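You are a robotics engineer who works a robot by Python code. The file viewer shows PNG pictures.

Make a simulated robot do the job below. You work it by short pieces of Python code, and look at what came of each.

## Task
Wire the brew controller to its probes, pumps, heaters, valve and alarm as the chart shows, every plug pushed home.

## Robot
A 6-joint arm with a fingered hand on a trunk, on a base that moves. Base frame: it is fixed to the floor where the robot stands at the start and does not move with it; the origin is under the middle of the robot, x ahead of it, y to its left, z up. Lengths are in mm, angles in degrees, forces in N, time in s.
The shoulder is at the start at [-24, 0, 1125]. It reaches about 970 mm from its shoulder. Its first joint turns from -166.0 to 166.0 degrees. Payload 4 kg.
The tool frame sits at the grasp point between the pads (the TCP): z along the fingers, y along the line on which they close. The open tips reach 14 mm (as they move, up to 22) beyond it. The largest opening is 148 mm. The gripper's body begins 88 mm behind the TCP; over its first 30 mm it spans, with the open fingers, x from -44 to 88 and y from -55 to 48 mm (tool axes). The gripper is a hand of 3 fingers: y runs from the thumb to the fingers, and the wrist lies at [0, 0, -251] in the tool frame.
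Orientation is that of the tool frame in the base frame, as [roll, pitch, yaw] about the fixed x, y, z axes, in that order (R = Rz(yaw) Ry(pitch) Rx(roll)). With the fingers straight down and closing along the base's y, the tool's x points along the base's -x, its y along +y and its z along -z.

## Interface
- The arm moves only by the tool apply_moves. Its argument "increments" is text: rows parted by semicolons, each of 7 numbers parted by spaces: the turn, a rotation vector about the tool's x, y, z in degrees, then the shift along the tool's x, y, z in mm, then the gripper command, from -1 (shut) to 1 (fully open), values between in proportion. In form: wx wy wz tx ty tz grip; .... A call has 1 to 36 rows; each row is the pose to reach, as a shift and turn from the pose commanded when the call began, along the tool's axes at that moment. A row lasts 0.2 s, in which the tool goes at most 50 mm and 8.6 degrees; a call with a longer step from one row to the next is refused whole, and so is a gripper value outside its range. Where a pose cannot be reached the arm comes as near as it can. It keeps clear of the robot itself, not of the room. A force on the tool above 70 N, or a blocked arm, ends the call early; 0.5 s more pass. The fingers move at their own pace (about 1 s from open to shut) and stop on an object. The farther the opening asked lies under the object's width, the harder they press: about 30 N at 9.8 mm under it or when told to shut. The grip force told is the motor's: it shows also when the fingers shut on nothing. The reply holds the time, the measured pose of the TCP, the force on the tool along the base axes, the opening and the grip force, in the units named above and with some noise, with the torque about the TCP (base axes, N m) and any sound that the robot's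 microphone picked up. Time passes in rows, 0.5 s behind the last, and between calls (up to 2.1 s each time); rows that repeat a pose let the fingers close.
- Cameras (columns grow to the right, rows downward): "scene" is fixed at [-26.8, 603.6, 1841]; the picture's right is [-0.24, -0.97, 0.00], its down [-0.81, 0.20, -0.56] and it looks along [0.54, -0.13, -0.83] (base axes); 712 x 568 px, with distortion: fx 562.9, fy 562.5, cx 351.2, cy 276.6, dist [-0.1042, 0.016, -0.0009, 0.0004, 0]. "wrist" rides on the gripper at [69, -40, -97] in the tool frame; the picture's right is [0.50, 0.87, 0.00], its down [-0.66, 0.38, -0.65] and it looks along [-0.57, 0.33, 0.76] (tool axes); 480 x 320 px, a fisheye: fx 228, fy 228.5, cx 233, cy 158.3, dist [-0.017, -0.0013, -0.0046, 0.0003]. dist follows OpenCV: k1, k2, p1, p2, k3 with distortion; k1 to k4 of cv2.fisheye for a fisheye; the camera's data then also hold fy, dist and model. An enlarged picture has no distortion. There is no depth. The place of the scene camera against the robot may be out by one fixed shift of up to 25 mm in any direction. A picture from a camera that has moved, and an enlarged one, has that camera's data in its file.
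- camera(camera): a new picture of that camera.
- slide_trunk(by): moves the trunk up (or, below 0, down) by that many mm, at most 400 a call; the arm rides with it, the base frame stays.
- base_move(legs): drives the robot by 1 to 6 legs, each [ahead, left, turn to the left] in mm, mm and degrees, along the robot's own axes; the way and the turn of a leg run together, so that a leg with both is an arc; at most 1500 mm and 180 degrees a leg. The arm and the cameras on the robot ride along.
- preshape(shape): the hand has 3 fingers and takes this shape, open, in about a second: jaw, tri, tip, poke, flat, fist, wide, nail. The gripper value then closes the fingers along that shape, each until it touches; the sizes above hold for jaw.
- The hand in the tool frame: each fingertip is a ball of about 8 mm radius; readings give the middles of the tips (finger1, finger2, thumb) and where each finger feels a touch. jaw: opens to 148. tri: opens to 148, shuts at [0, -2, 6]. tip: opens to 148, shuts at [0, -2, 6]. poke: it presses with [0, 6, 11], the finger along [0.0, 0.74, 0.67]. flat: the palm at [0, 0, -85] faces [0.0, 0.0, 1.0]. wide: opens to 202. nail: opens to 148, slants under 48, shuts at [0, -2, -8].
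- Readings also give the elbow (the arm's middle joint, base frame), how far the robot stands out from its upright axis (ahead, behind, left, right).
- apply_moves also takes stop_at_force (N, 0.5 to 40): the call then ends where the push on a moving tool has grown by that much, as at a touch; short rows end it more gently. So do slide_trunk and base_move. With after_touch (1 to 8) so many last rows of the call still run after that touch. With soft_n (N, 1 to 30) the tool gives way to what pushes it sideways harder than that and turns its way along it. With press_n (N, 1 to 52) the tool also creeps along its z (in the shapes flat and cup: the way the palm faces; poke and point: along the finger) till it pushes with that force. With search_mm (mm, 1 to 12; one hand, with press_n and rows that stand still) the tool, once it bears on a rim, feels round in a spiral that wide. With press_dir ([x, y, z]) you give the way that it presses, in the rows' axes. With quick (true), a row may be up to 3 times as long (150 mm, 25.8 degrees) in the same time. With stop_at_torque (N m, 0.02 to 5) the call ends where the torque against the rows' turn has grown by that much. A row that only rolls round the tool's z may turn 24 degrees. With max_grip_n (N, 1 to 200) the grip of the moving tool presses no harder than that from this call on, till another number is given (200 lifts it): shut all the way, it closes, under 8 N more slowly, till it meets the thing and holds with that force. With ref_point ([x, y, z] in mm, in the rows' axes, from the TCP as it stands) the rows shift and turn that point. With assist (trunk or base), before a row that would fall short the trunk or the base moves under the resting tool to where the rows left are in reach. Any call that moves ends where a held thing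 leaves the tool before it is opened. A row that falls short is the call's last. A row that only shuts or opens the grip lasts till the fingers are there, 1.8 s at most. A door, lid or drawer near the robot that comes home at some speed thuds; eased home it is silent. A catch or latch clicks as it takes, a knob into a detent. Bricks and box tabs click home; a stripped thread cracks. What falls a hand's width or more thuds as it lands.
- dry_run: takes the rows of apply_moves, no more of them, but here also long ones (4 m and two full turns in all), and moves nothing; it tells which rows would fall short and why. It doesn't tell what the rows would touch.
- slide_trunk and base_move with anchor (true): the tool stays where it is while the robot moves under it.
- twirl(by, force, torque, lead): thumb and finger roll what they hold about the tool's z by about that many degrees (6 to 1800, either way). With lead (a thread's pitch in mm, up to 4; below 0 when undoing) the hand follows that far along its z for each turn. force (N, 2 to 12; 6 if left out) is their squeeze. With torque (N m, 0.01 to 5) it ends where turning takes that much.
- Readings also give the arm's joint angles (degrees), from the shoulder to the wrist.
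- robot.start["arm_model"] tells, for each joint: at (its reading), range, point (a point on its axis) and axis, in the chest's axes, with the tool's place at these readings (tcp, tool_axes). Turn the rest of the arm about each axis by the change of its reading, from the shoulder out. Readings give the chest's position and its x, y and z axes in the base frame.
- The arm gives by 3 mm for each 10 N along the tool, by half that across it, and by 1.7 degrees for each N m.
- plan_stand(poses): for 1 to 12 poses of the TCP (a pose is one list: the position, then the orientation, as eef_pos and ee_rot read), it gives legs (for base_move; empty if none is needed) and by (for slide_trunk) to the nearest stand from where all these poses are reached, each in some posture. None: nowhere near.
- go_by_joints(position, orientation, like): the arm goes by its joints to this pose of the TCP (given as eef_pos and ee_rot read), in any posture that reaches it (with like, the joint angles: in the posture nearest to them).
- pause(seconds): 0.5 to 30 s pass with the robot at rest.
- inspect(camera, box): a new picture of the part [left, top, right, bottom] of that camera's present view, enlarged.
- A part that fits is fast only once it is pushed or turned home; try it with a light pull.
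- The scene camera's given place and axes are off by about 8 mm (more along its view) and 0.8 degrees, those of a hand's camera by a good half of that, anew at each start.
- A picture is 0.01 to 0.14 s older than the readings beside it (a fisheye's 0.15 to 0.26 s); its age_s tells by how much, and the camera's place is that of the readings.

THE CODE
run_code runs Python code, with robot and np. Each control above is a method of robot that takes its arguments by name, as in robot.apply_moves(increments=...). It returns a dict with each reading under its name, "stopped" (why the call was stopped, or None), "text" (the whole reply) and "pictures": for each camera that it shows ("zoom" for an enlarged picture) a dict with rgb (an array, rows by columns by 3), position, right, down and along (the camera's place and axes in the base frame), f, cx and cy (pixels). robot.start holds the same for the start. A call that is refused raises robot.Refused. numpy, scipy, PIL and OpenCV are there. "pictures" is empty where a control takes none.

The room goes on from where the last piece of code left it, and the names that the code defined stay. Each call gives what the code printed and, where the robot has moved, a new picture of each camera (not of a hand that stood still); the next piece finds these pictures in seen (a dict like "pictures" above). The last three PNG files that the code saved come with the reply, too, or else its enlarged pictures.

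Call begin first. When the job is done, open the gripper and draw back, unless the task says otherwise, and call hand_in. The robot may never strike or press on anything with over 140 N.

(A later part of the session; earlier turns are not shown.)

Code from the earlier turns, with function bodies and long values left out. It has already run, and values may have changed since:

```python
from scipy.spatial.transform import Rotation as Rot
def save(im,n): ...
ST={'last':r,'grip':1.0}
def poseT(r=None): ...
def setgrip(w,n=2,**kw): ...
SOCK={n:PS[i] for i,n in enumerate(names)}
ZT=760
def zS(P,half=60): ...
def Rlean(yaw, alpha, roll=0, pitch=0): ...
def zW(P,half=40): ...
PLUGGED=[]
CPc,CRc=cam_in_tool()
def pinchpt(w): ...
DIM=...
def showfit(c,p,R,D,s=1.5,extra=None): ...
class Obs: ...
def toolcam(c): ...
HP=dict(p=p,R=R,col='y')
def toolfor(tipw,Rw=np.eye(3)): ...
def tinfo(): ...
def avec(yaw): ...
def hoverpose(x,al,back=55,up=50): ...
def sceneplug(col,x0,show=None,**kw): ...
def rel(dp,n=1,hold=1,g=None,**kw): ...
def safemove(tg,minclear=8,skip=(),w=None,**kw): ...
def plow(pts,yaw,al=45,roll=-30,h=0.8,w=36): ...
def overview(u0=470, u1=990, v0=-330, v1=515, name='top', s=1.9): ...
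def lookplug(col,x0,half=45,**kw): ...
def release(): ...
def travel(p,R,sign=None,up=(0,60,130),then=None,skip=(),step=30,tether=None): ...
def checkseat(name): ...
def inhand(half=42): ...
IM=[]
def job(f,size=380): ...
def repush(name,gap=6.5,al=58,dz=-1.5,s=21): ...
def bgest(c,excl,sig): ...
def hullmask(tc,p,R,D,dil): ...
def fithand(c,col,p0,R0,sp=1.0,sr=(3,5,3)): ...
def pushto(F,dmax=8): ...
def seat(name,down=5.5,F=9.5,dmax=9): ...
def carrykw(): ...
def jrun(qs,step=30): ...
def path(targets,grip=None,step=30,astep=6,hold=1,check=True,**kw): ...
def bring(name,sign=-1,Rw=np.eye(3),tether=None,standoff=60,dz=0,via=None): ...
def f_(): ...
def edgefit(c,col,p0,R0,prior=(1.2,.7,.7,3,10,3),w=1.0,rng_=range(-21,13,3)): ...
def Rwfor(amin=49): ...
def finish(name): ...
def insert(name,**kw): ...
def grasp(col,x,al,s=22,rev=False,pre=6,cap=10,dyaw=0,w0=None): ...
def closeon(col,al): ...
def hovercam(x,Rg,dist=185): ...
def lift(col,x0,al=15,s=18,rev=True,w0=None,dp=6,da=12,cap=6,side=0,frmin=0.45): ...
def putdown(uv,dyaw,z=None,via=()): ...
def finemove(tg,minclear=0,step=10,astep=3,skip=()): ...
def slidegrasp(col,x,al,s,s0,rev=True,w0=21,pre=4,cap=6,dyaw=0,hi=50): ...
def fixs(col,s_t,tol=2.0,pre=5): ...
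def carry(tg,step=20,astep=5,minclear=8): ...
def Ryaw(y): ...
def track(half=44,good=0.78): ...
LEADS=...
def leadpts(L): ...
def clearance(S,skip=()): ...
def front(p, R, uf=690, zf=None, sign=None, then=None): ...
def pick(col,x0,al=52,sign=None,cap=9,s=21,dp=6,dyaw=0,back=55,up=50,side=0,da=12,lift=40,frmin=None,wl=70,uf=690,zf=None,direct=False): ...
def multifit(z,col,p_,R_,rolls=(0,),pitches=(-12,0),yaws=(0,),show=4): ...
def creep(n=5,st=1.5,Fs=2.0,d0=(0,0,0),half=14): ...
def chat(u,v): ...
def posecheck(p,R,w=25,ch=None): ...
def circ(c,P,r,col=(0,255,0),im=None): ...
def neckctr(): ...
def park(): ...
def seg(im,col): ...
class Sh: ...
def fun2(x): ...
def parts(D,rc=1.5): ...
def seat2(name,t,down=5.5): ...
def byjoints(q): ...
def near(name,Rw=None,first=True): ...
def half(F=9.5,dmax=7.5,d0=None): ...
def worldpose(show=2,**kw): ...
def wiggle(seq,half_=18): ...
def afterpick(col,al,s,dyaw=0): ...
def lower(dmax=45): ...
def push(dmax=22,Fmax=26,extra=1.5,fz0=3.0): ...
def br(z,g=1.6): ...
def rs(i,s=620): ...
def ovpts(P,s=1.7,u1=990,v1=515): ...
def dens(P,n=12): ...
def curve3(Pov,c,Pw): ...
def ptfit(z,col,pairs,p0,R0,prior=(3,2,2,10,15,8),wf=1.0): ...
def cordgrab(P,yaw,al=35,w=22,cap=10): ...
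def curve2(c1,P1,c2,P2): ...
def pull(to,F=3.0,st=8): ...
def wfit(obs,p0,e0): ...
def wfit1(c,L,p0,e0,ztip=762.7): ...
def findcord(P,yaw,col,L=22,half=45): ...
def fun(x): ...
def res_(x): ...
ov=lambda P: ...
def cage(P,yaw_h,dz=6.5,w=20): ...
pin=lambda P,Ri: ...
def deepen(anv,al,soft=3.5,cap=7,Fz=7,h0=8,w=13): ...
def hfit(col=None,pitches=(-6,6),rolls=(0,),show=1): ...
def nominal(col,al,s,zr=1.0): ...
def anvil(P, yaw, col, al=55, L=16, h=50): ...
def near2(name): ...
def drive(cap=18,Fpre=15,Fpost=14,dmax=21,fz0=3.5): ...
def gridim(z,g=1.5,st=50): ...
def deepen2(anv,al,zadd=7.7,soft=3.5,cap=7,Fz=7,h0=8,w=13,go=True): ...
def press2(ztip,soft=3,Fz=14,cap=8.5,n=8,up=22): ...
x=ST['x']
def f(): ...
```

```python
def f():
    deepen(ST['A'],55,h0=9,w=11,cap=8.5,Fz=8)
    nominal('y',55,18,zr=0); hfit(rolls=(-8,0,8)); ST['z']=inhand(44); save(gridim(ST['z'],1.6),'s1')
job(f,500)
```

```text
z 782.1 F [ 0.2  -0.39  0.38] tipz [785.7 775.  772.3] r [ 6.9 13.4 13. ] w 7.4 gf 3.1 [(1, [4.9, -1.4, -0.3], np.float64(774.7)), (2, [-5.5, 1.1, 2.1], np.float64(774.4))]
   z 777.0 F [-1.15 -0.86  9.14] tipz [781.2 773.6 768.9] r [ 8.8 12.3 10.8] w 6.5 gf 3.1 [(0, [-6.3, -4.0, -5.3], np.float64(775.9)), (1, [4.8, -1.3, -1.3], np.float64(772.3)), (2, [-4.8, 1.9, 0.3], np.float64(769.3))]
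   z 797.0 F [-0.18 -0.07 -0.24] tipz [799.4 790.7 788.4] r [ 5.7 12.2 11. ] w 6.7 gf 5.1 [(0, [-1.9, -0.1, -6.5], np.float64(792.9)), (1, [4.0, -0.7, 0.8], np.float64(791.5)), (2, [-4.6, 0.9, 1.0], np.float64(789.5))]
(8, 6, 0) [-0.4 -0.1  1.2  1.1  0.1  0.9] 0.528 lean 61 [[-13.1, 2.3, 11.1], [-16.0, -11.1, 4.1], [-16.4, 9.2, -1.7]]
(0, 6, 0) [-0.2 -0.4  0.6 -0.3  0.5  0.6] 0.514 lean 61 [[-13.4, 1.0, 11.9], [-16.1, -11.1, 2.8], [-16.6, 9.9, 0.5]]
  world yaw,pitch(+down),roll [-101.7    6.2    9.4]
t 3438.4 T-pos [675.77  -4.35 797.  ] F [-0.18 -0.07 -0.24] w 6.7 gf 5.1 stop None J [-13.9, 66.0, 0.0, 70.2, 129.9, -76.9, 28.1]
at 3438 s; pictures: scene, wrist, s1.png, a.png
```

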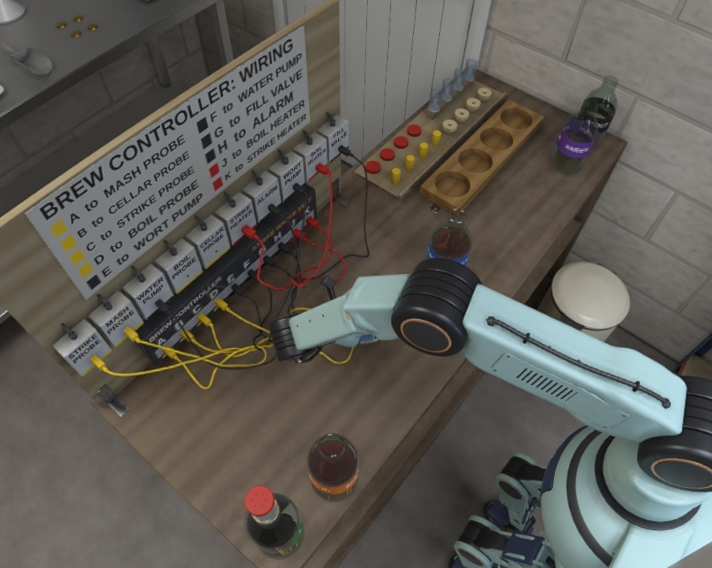

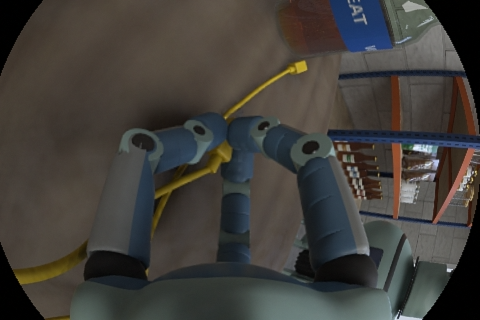

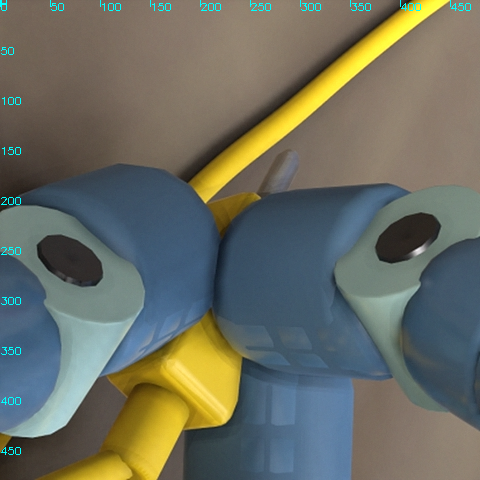

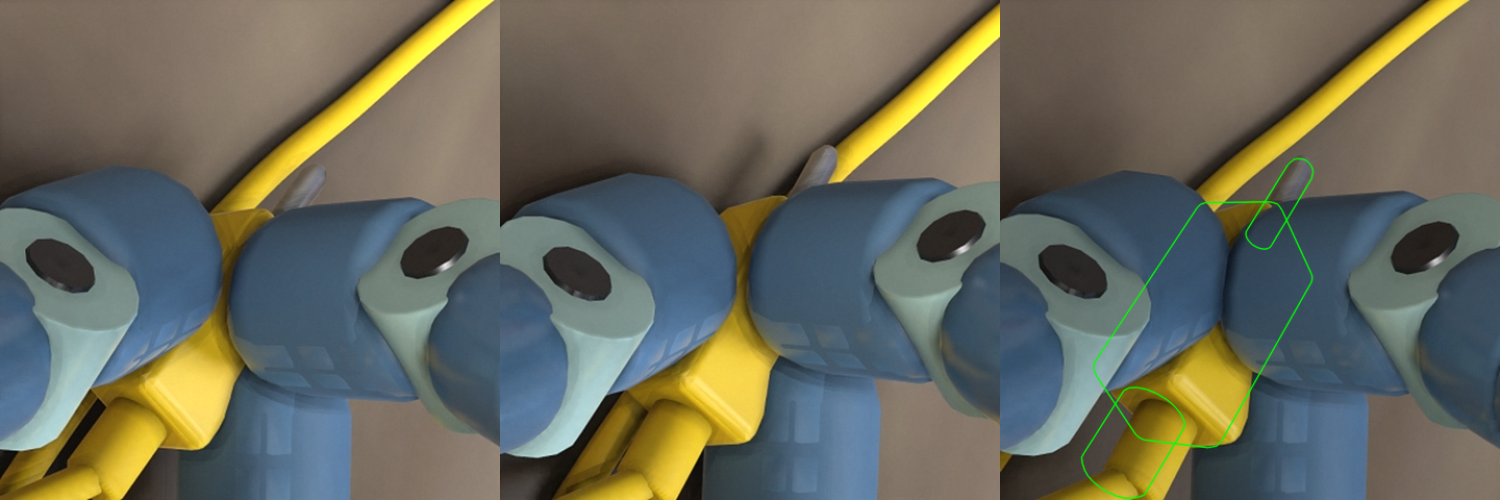

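```python
z=ST['z']; IM.clear(); fits=[]
for W,H in ((12.8,10.8),(10.8,12.8)):
    w,h=W/2-.3,H/2-.3; DIM['y'].update(W=W,H=H)
    prs=[((-27.7,w,h),(168,358)),((-27.7,-w,h),(230,421)),((-27.7,w,-h),(111,378)),((-0.3,w,h),(257,194)),((13.3,0,0),(291,156)),((-37.6,0,0),(130,466))]
    p,R=ptfit(z,'y',prs,HP['p'],HP['R'],prior=(3,2,2,15,15,8)); print(W,H,Rot.from_matrix(poseT()[1]@R).as_euler('ZYX',degrees=True).round(1)); fits.append((p,R))
    IM.append(showfit(toolcam(z),p,R,DIM['y'],s=1))
DIM['y'].update(W=13,H=12)
save(np.hstack(IM),'a')
```

```text
ptfit [  0.7  -0.9   1.5 -15.    2.7   2.1] [-0.5  0.1  0.6  1.5 -1.3 -1.7 -0.3 -1.7  0.1  0.8  0.8  0.6  0.2 -0.4  0.7 -1.   0.2  0.3  0.8] lean 63 [[-14.2, 0.8, 10.5], [-17.0, -10.2, 0.1], [-16.6, 10.9, -0.2]]
12.8 10.8 [-99.5   8.8  -5.3]
ptfit [  0.8  -0.8   1.  -19.7   2.    2.4] [ 0.3  0.6  0.1 -1.  -1.7  0.5  0.8 -1.4 -0.1  0.6  0.1  0.4  0.3 -0.4  0.5 -1.3  0.1  0.3  0.6] lean 63 [[-14.2, -0.2, 10.9], [-17.2, -10.2, -0.3], [-16.7, 10.8, 1.2]]
10.8 12.8 [-99.4   8.3 -10. ]
at 3438 s; pictures: a.png
```

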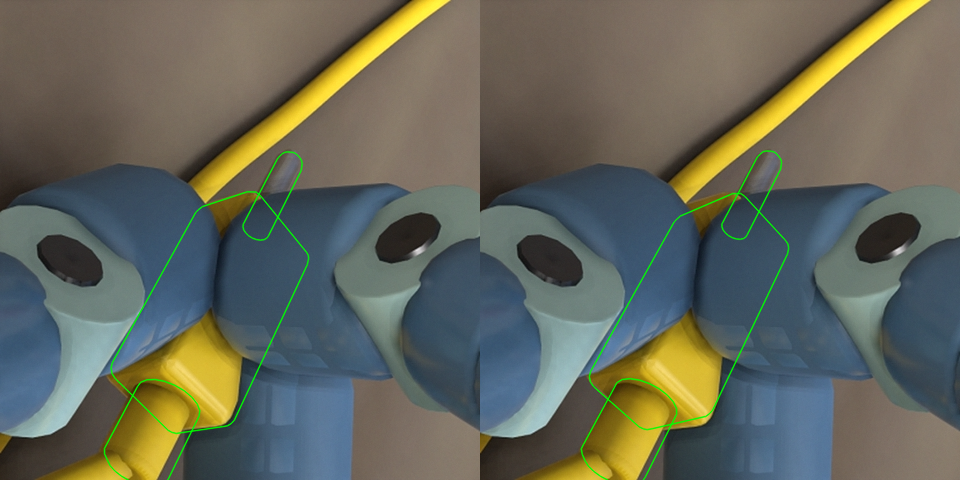

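```python
Rm=Rot.from_matrix(np.array([f_[1] for f_ in fits])).mean().as_matrix(); HP.update(p=(fits[0][0]+fits[1][0])/2,R=Rm); DIM['y'].update(W=12,H=11.8)
def f():
    S=SOCK['CELLAR PROBE']; rel([0,0,0],hold=1,max_grip_n=9)
    carry([pin((680,10,825),Rlean(-70,58)),pin((690,50,850),Rlean(-10,62))],step=12,astep=5)
    carry([toolfor([760,140,915]),toolfor([820,158,968]),toolfor(S-[50,0,-3])],step=12,astep=4); tinfo()
    IM.append(track()); ST['z']=inhand(44); save(gridim(ST['z'],1.6),'s1'); IM.append(br(zW(S-[10,0,0],70),1.4))
job(f,500)
```

```text
q [ -7.  45.   0. 131.  18. -65.  60.] err 0.0 jump 7 marg 16 clear {'pale': 33, 'table': 26}
cable force [-0.11  0.11  0.  ] 6.8
q [-12.  39.   0. 101.  22. -31.  55.] err 0.1 jump 2 marg 16 clear {}
cable force [-0.1   0.28 -0.05] 6.8
   z 977.7 F [-0.1   0.28 -0.05] tipz [980.2 971.4 970.8] r [ 4.5 11.3 11. ] w 6.8 gf 6.1 [(0, [-0.2, 0.5, -6.2], np.float64(974.0)), (1, [0.5, 2.8, -0.2], np.float64(971.2)), (2, [-0.8, -4.1, 0.5], np.float64(971.3))]
track [-0.1  0.3 -0.5 -0.3  0.8 -0.3] 0.66 0.85 taken lean 64
t 3456.9 T-pos [864.66 160.98 977.8 ] F [-0.55  0.02  0.13] w 6.8 gf 6.3 stop None J [-12.4, 38.7, 0.0, 100.5, 21.9, -31.5, 54.0]
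at 3457 s; pictures: scene, wrist, s1.png, a.png
```

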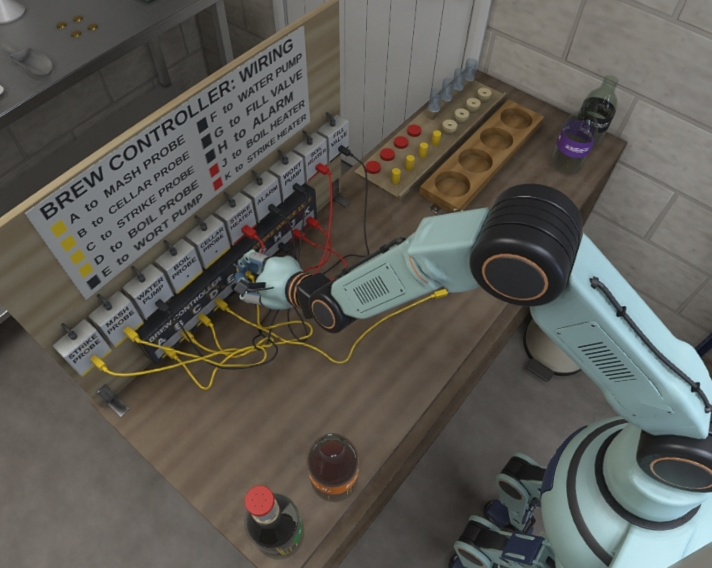

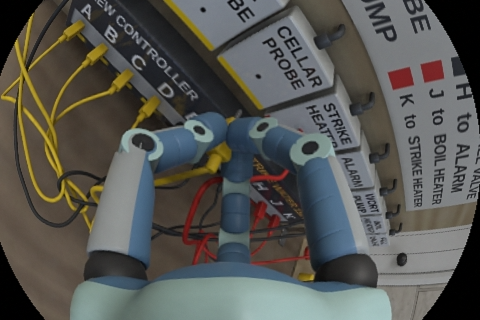

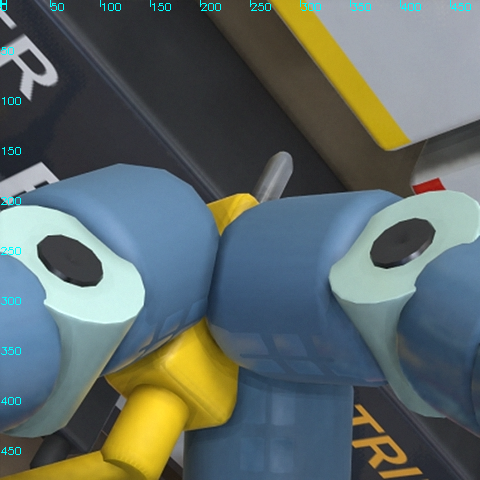

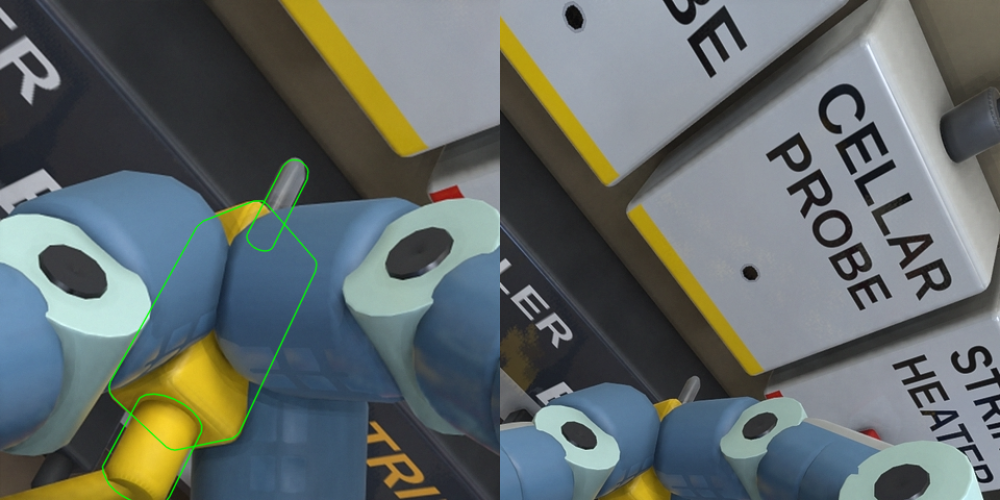

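```python
def f():
    near2('CELLAR PROBE')
job(f,560)
```

```text
track [ 0.3  0.1 -0.3 -0.2  0.6 -0.1] 0.77 0.81 taken lean 65
lean in hand 65, nose up 0
J [-11.2  43.1   0.   92.1  20.8 -28.6  54.6]
track [-0.1  0.1  0.2 -0.2  1.4 -1. ] 0.65 0.68 kept lean 66
hole [949.   157.22 965.55] size [4.75 4.62] tip [937.9  157.48 966.58] tip-hole [-11.1    0.26   1.03]
hole [949.   157.74 964.46] size [4.75 4.62] tip [940.13 158.43 965.38] tip-hole [-8.87  0.68  0.91]
hole [949.   157.33 964.68] size [4.75 4.62] tip [943.72 157.21 963.58] tip-hole [-5.28 -0.13 -1.1 ]
   z 971.8 F [ 0.02 -0.15 -0.22] tipz [974.4 965.4 965.1] r [ 4.5 11.3 11. ] w 5.7 gf 6.3 [(0, [1.1, 0.7, -6.8], np.float64(967.6)), (1, [0.1, 3.6, 0.5], np.float64(965.9)), (2, [-0.5, -4.2, -0.1], np.float64(965.1))]
[-0.3  0.1  0.1]
t 3463.3 T-pos [909.22 157.66 971.8 ] F [ 0.02 -0.15 -0.22] w 5.7 gf 6.3 stop None J [-11.0, 43.9, 0.0, 90.7, 20.9, -28.0, 54.4]
at 3463 s; pictures: scene, wrist, a.png
```

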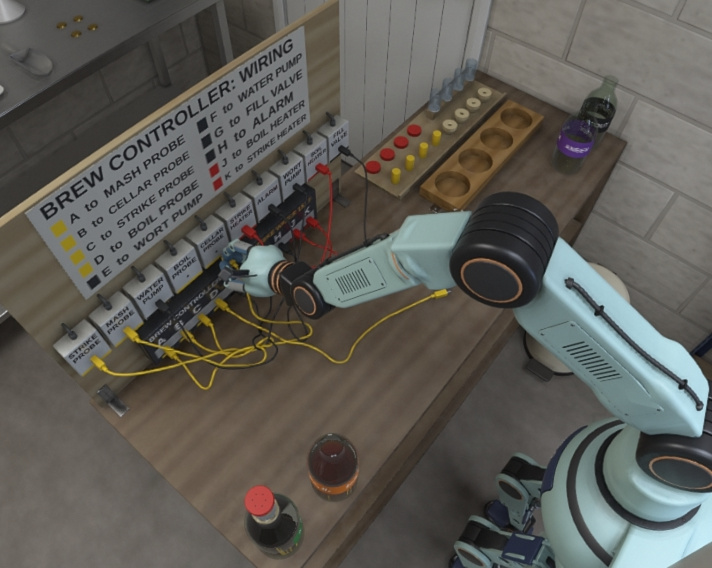

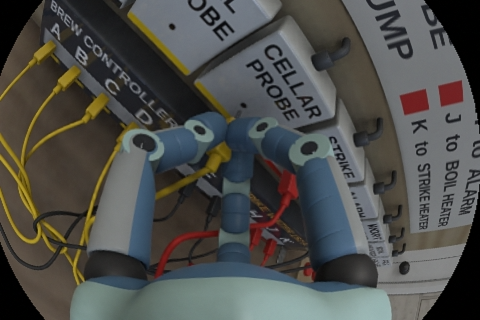

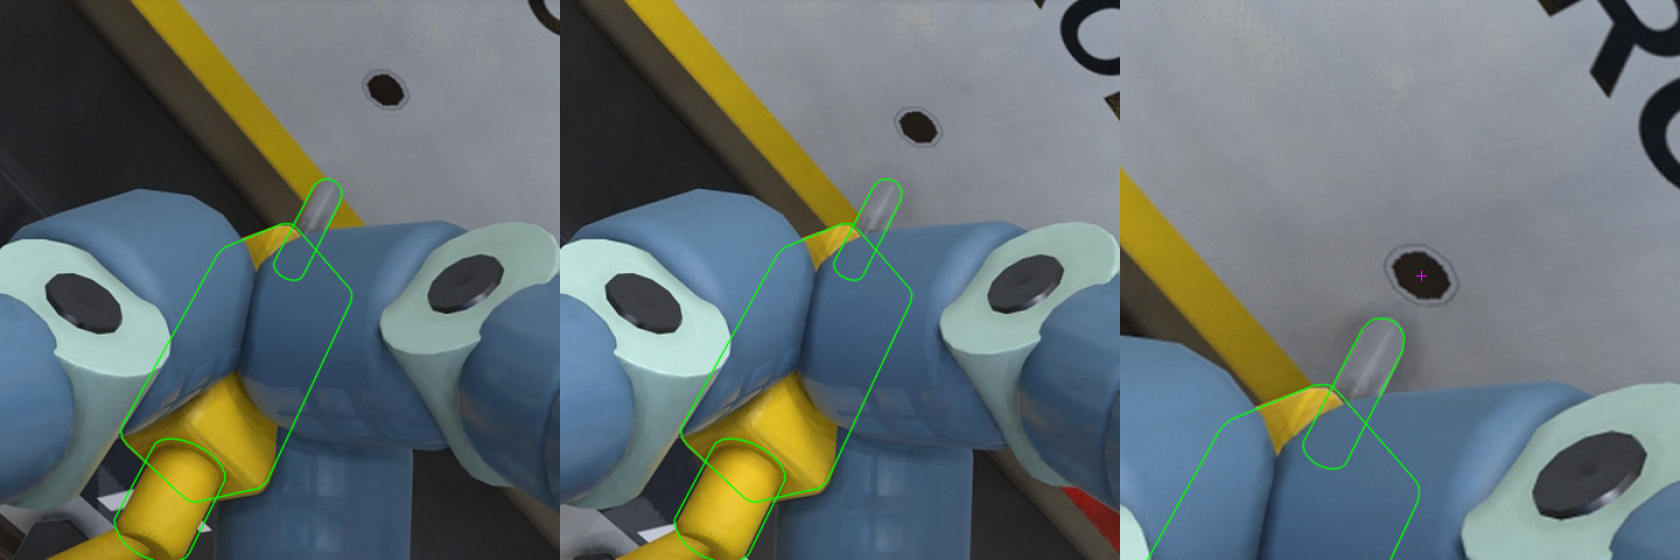

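```python
def f():
    creep(7,st=1.4,d0=(0,-0.3,0.8),Fs=2.0); tinfo()
job(f,400)
```

```text
[944.  157.4 964.7] [ 0.1 -0.2  0.4]
   [945.6 158.3 964.9] [ 0.4 -0.1  0.2]
   [946.7 156.7 965.6] [0.  0.  0.5]
   [948.6 158.9 966.1] [ 0.2 -0.1  0.3]
   [950.2 157.9 964.7] [-0.2  0.2  0.2]
   [951.9 159.  965.7] [-1.5  0.4  1.2]
   [951.6 157.6 965.7] [-2.2  0.   1.3]
   z 973.9 F [-2.32  0.03  0.96] tipz [976.5 966.6 967.2] r [ 4.5 13.  11. ] w 4.9 gf 9.8 [(0, [4.3, -2.8, -6.7], np.float64(969.8)), (1, [-0.2, 5.5, 1.1], np.float64(967.7)), (2, [-0.4, -3.8, 0.4], np.float64(967.7))]
t 3470.2 T-pos [917.15 158.18 973.9 ] F [-2.32  0.03  0.96] w 4.9 gf 9.8 stop None J [-10.8, 44.8, 0.0, 88.4, 21.4, -26.7, 53.6]
at 3470 s; pictures: scene, wrist, a.png
```

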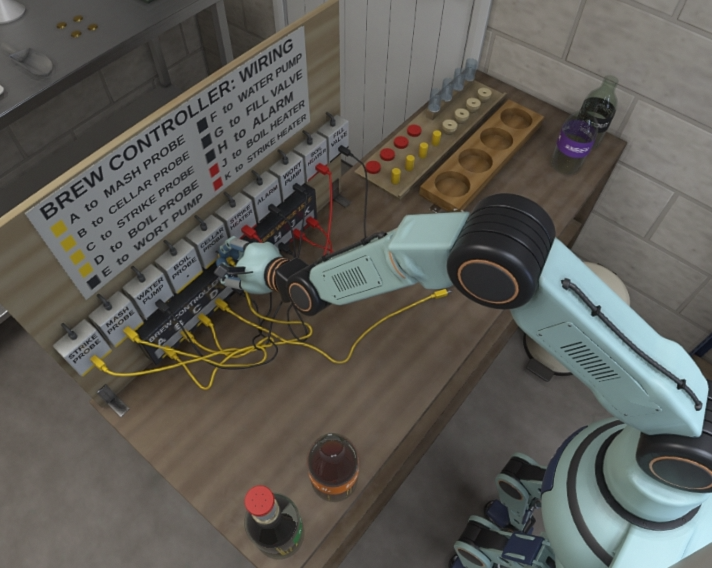

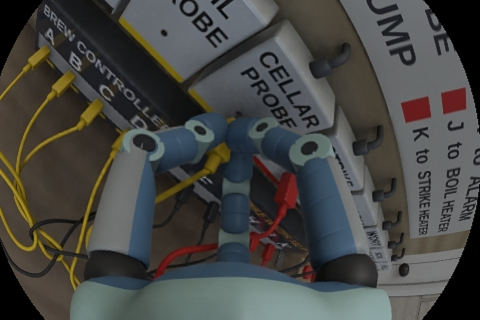

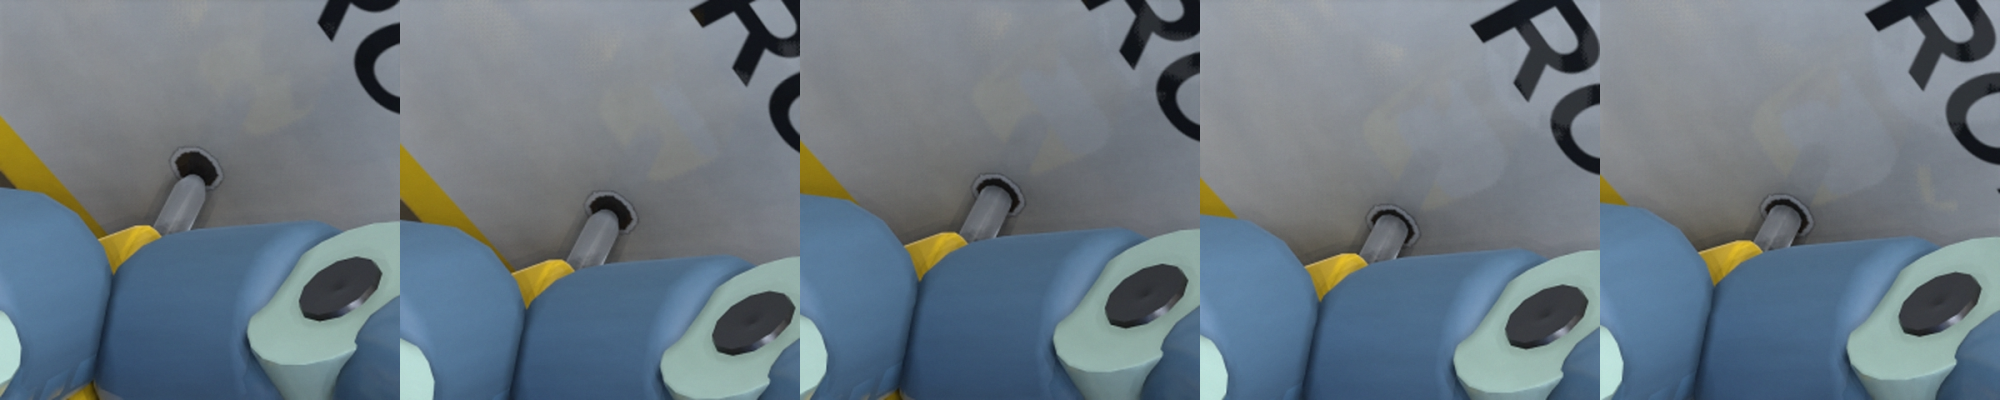

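```python
def f():
    creep(2,st=1.5,Fs=4.0); IM.clear()
    ST['sn']=drive(Fpre=16,dmax=18); IM.append(br(inhand(44),1.6)); IM.append(br(zS([935,159,966],14),1.5))
job(f,560)
```

```text
[952.7 157.5 965. ] [-1.6  0.1  0.8]
   [954.7 157.5 965.9] [-0.7  0.2  1.3]
   drive 1.5(920.3): -4.2 -0.0 3.1  | 3.0(920.8): -5.2 0.6 2.6  | 4.5(921.4): -6.8 -0.4 3.5  | 6.0(923.2): -8.7 -0.4 2.4  | 7.5(925.4): -11.2 -0.1 2.7  | 9.0(926.5): -10.8 0.6 3.8  | 10.5(928.4): -8.4 -0.2 3.1 snap | 12.0(928.8): -9.4 -0.1 3.4  | 13.5(929.2): -13.8 -0.2 3.2  | 15.0(930.8): -16.7 -0.0 3.3 
   z 975.9 F [-16.68  -0.03   3.3 ] tipz [977.3 970.2 969.9] r [ 2.5 11.8 10.4] w 5.2 gf 18.3 [(0, [4.7, -1.9, -7.0], np.float64(970.3)), (1, [1.9, 3.9, -2.5], np.float64(967.7)), (2, [0.3, -3.9, -0.4], np.float64(969.5))]
t 3482.4 T-pos [930.78 157.12 975.9 ] F [-16.68  -0.03   3.3 ] w 5.2 gf 18.3 stop None J [-10.4, 46.2, 0.0, 84.8, 21.7, -24.3, 52.8]
at 3482 s; pictures: scene, wrist, a.png
```

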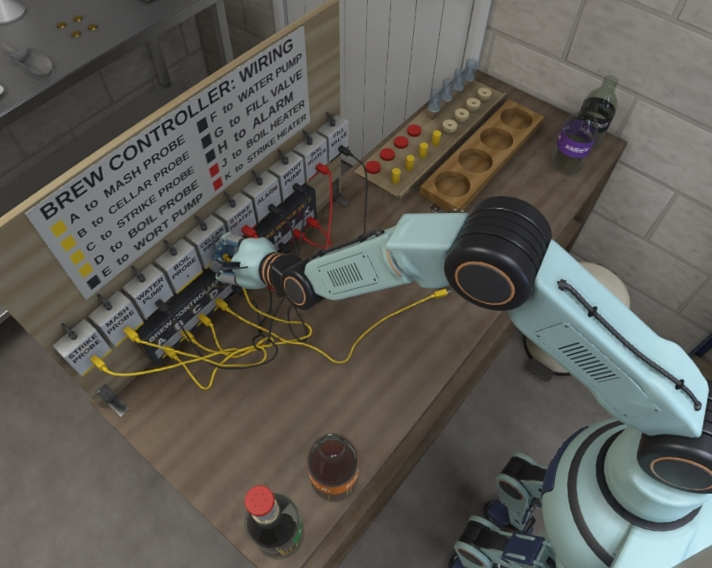

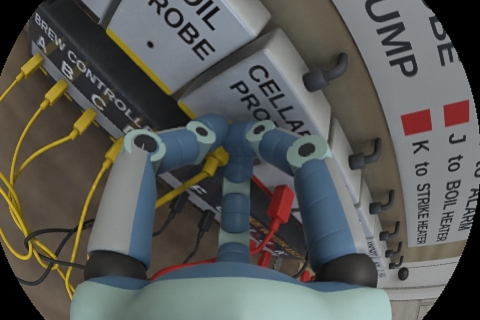

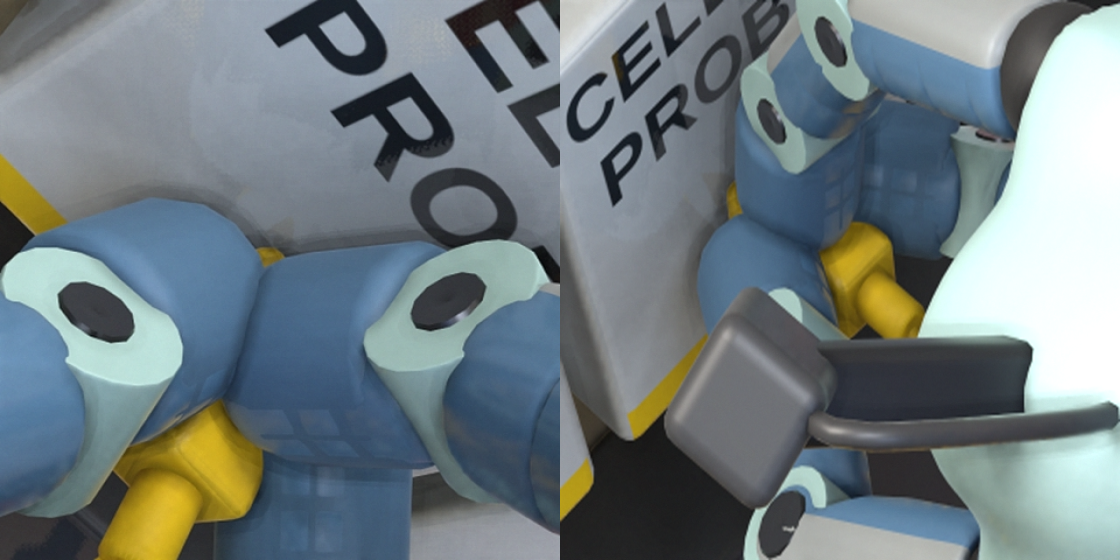

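```python
DIM['y'].update(W=13,H=12)
def f():
    release(); PLUGGED.append('CELLAR PROBE'); IM.append(checkseat('CELLAR PROBE')); IM.append(br(zS([935,159,966],14),1.5))
    park()
job(f,560)
LEADS['cellar']=[(909,157,966),(875,155,930),(835,140,860),(790,115,800)]
overview(470,990,-330,515,'top')
```

```text
t 3495.1 T-pos [ 636.7  -390.25 1168.6 ] F [0.08 0.44 0.1 ] w 23.8 gf 0.0 stop None J [51.1, 13.8, 0.0, 109.0, -71.1, -26.8, 122.4]
at 3495 s; pictures: scene, wrist, a.png, top.png
```

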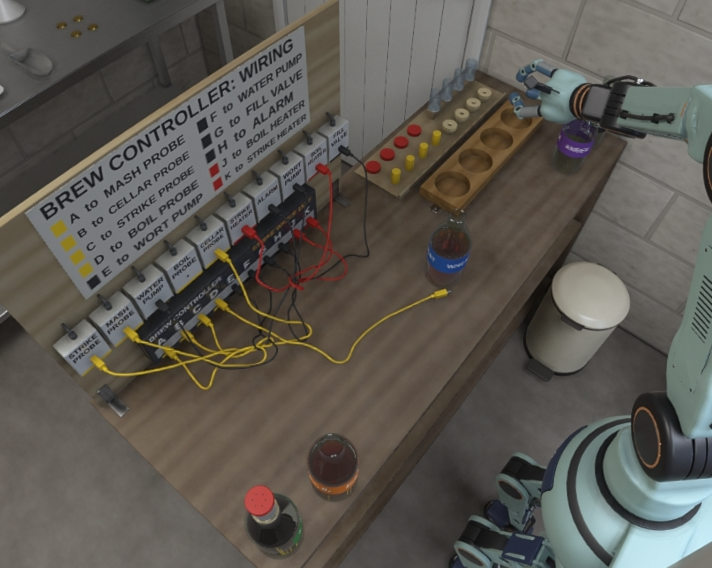

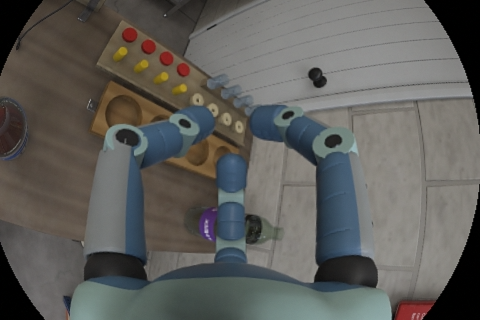

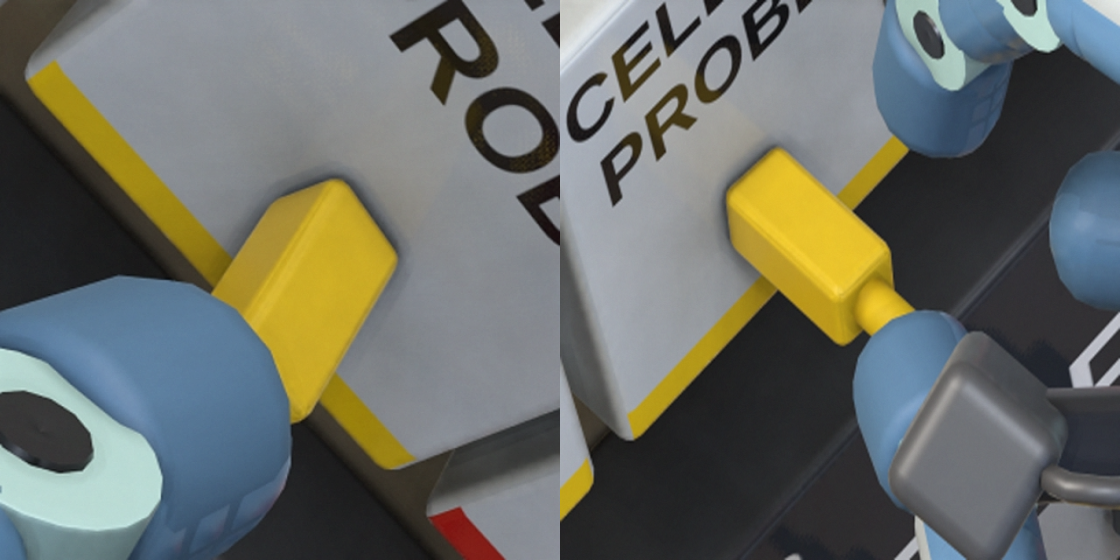

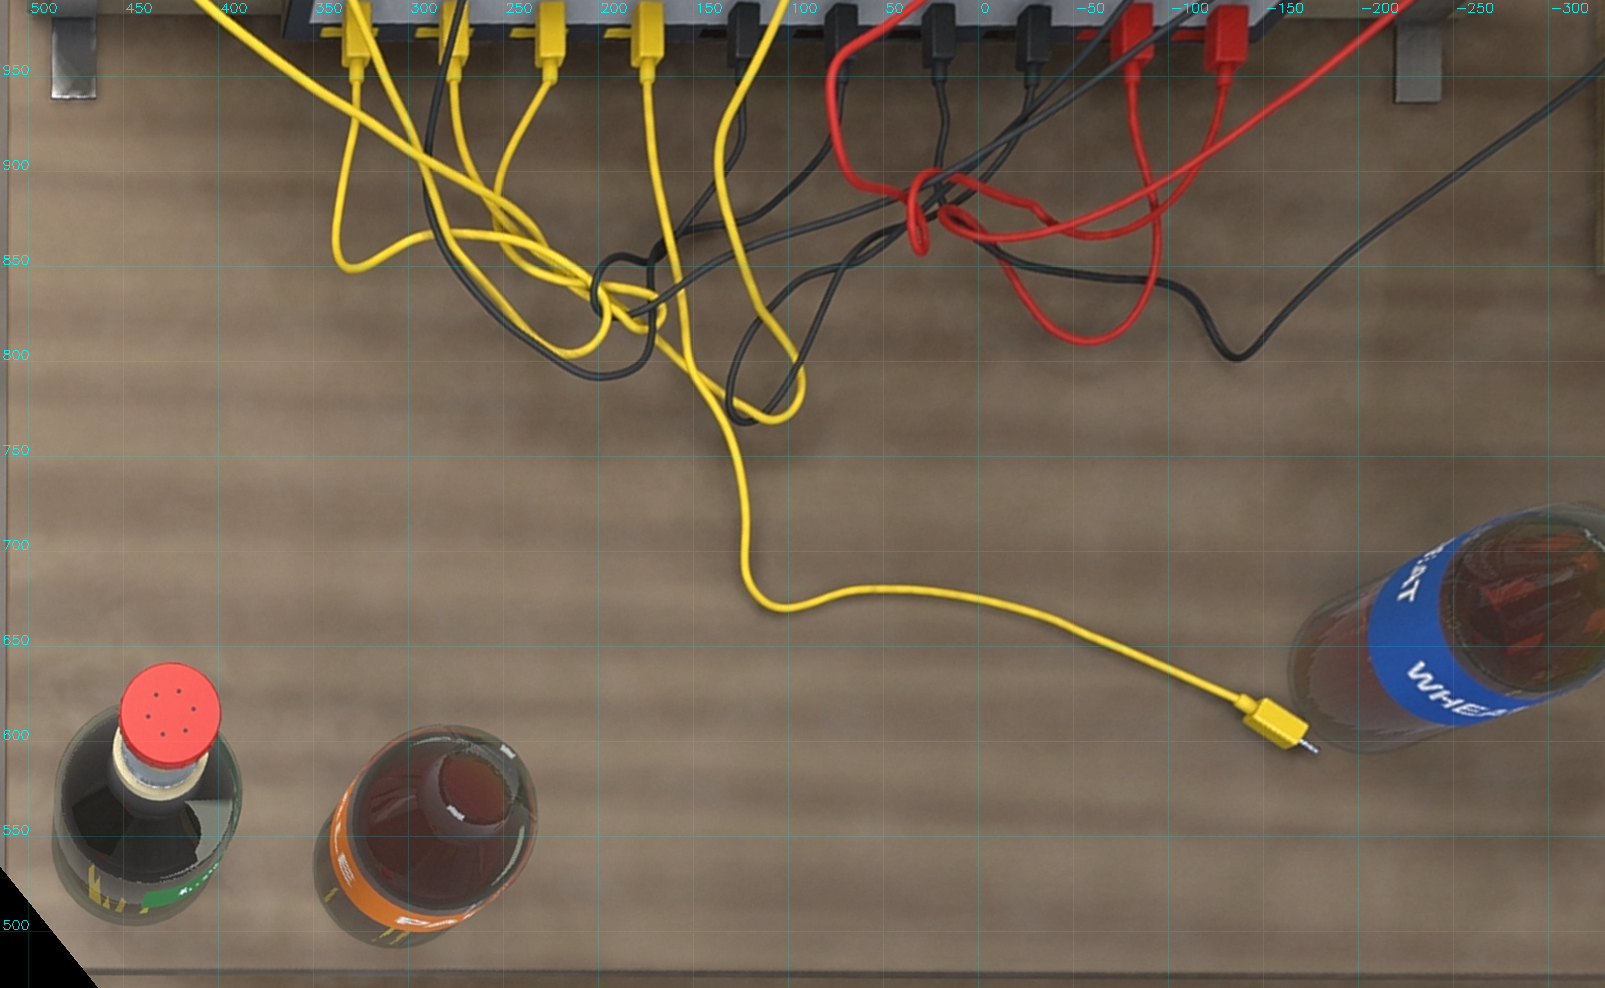

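```python
x=sceneplug('y',np.array([602,-168,-122.]),dp=8,da=15); ST['x']=x
```

```text
scene fit [ 601.4  -167.63 -123.23] 0.38 1.0 122
at 3495 s; pictures: 4410_zoom.png
```

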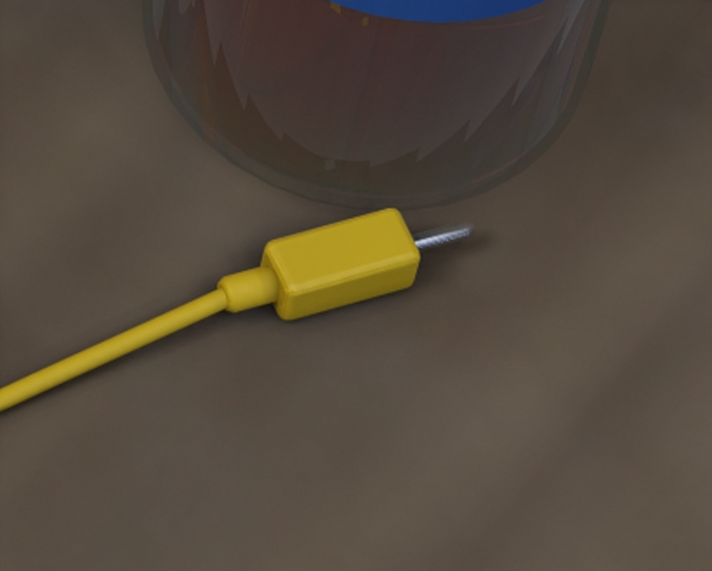

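```python
def f():
    Rg=Rlean(0,45,-30); setgrip(36); travel(np.array([680,-50,850.]),Rg,sign=-1)
    plow([[680,-55],[640,-45],[600,-25]],0)
    rel([0,0,30],n=2); park()
job(f)
overview(470,800,-280,250,'top',s=2)
```

```text
[0.03 0.6  2.17] [802.85 789.32 767.59]
[ 0.62 -0.84  1.  ] [640.64 -45.57 767.82]
[0.64 0.02 1.  ] [601.19 -25.52 768.9 ]
t 3527.3 T-pos [ 639.02 -391.01 1170.9 ] F [ 0.26  0.18 -1.  ] w 34.8 gf 0.1 stop None J [50.7, 13.8, 0.0, 108.7, -70.6, -25.8, 121.8]
at 3527 s; pictures: scene, wrist, top.png
```

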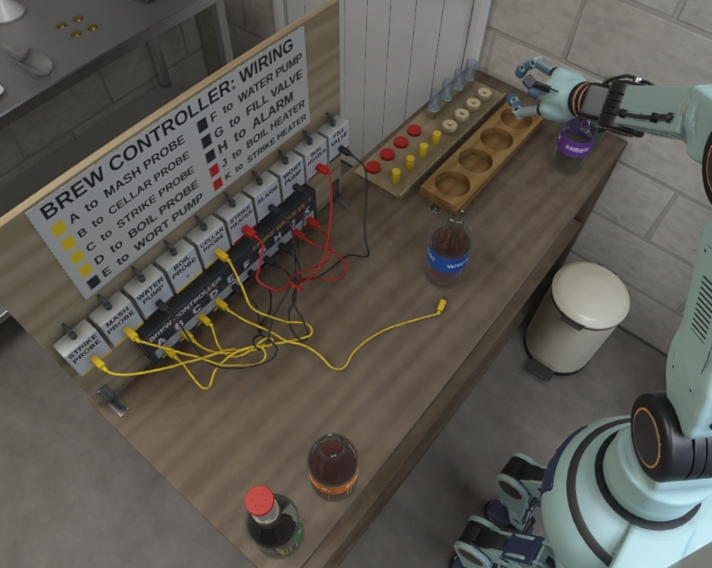

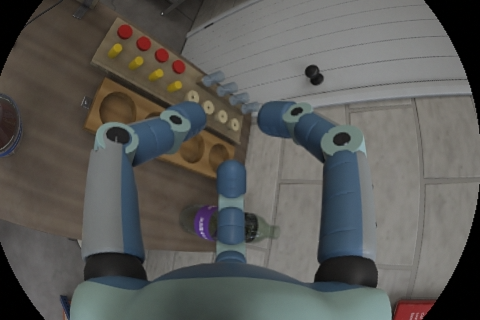

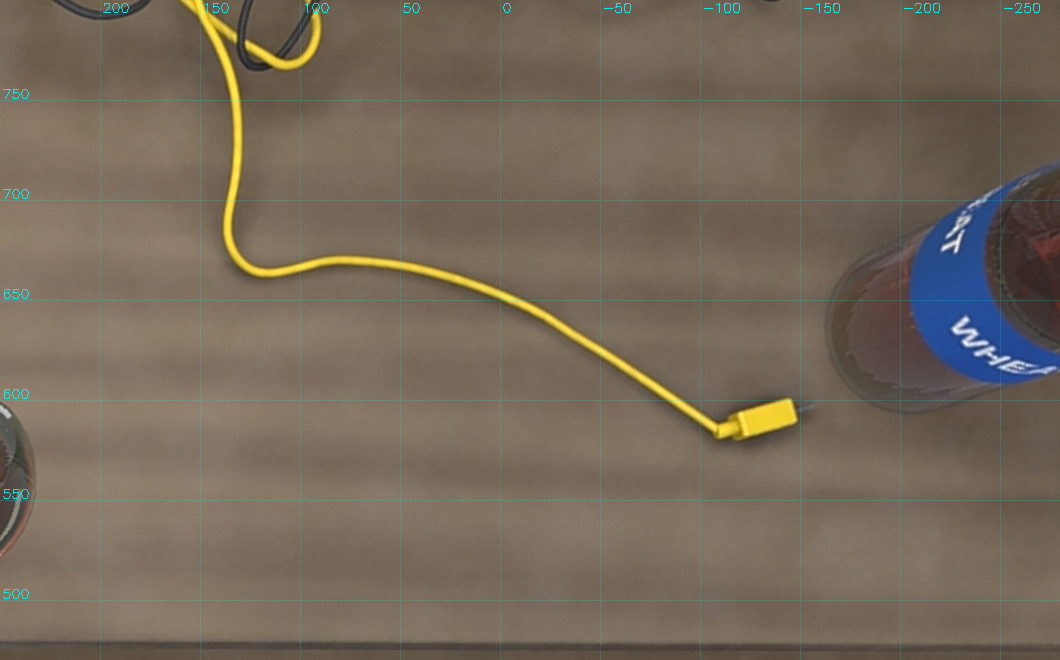

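```python
x=sceneplug('y',np.array([594,-146,-75.]),dp=8,da=15); ST['x']=x
ph,pg,Rg=hoverpose(x,53); print(posecheck(pg,Rg),posecheck(ph,Rg,w=70))
def f():
    setgrip(70); travel(ph,Rg,sign=-1,then=[(pg+[0,0,40],Rg)])
    x,fr,im=lookplug('y',ST['x'],dp=6,da=12); IM.append(im); ST['x']=x
job(f,500)
```

```text
scene fit [ 593.88 -144.16  -74.54] 0.44 0.98 118
[([-3, 53, 0, 116, 80, -53, 56], {'wheat': 30}), ([-3, 53, 0, 116, -100, 53, -124], {'wheat': 30})] [([-11, 45, 0, 122, 90, -54, 53], {}), ([-11, 45, 0, 122, -90, 54, -127], {})]
wrist fit [ 591.86 -145.15  -74.68] 0.2 0.98 117
t 3535.3 T-pos [574.97 -71.97 830.4 ] F [-0.31 -0.24  0.18] w 68.9 gf 0.1 stop None J [-10.6, 45.3, 0.0, 121.5, 89.5, -53.8, 53.1]
at 3535 s; pictures: scene, wrist, a.png
```

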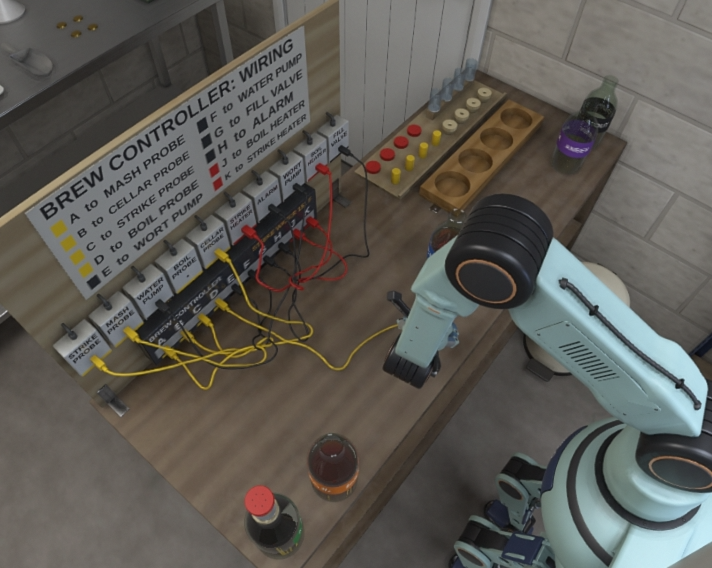

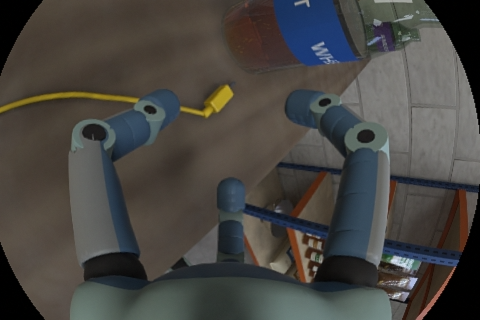

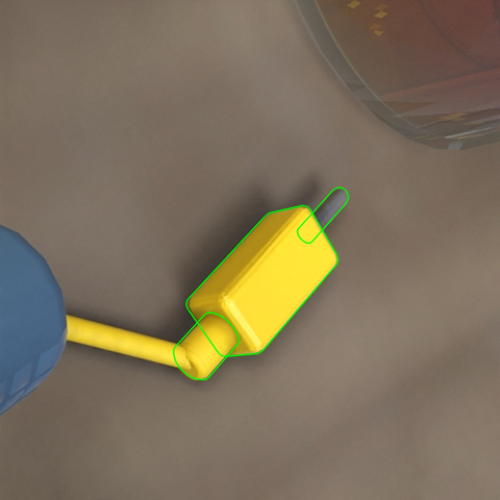

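```python
def f():
    grasp('y',ST['x'],53,s=22,cap=6)
    rel([0,0,0],hold=2,max_grip_n=9)
    rel([0,0,26],n=4,hold=3); tinfo()
    nominal('y',53,21.5,zr=3); hfit(rolls=(-6,6))
job(f,500)
```

```text
z 780.1 F [1.87 1.11 8.27] tipz [792.7 769.2 768.9] r [19.6 20.1 19.7] w 23.1 gf 0.0 [(1, [-2.3, -0.0, -9.1], np.float64(760.1)), (2, [0.0, -4.6, -9.2], np.float64(759.7))]
   z 777.1 F [0.55 1.44 3.33] tipz [781.8 769.  769.6] r [ 7.3 15.2 12.5] w 15.4 gf 5.7 [(1, [6.8, 2.0, 0.1], np.float64(769.1)), (2, [-3.0, -3.6, -4.3], np.float64(765.3))]
   z 800.5 F [ 0.04  0.09 -0.2 ] tipz [805.7 791.5 792. ] r [ 8.6 14.  14. ] w 13.8 gf 4.5 [(1, [5.2, 1.3, -0.7], np.float64(790.8)), (2, [-5.7, -1.9, -0.1], np.float64(791.9))]
(-6, -6, 0) [-1.8 -0.5  1.  -3.3  7.4  0.2] 0.646 lean 54 [[-12.9, -1.0, 16.7], [-19.5, -11.2, 0.5], [-20.8, 12.5, 4.9]]
(-6, 6, 0) [-1.3 -0.3 -0.6  1.   8.  -3.1] 0.581 lean 66 [[-17.1, -0.0, 19.2], [-19.8, -11.5, 2.8], [-22.5, 12.4, 5.0]]
  world yaw,pitch(+down),roll [-75.4   1.3  -9.3]
t 3553.3 T-pos [ 587.69 -124.69  800.5 ] F [ 0.04  0.09 -0.2 ] w 13.8 gf 4.5 stop None J [-3.2, 50.0, 0.0, 118.2, 81.2, -52.7, 54.8]
at 3553 s; pictures: scene, wrist, a.png
```

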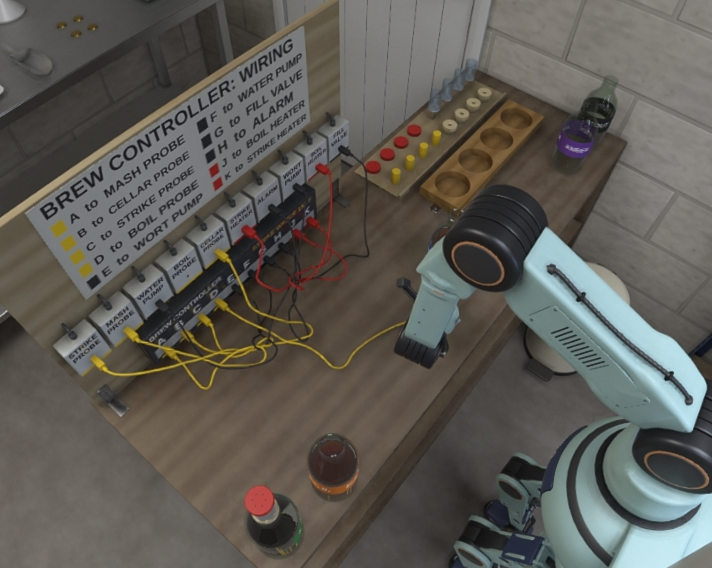

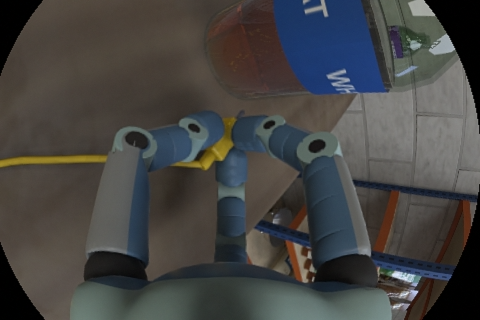

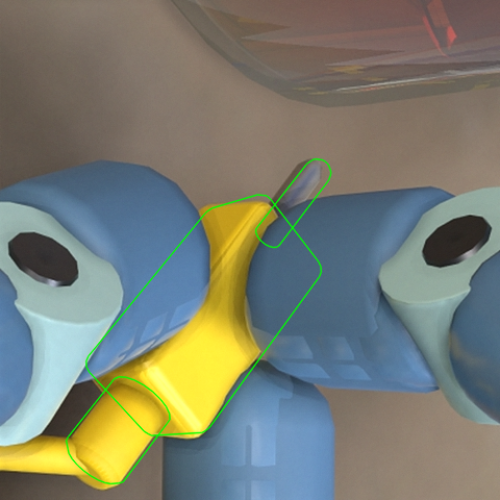

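```python
def f():
    carry([pin((585,-70,812),Rlean(-55,54)),pin((640,10,830),Rlean(-15,55)),pin((690,60,822),Rlean(0,55))],step=14,astep=5); tinfo()
    IM.append(br(inhand(120),1.4))
    ST['A']=anvil([722,133],0,'y',L=16); tinfo(); IM.append(br(zS([690,90,770],60),1.3))
job(f,500)
```

```text
q [ -2.  45.   0. 129.   3. -57.  60.] err 0.0 jump 5 marg 10 clear {'table': 27}
cable force [ 0.2   0.16 -0.28] 14.5
   z 835.6 F [ 0.2   0.16 -0.28] tipz [841.1 826.1 827.1] r [ 8.6 15.6 14. ] w 14.5 gf 4.0 [(1, [-0.2, 7.1, 1.5], np.float64(827.6)), (2, [1.2, -6.2, -0.1], np.float64(827.0))]
HALT cord not found
t 3565.0 T-pos [710.7   74.59 808.3 ] F [-0.27  0.18 -0.27] w 14.5 gf 4.0 stop None J [-4.6, 49.2, 0.0, 123.2, 5.7, -54.8, 59.3]
at 3565 s; pictures: scene, wrist, a.png
```

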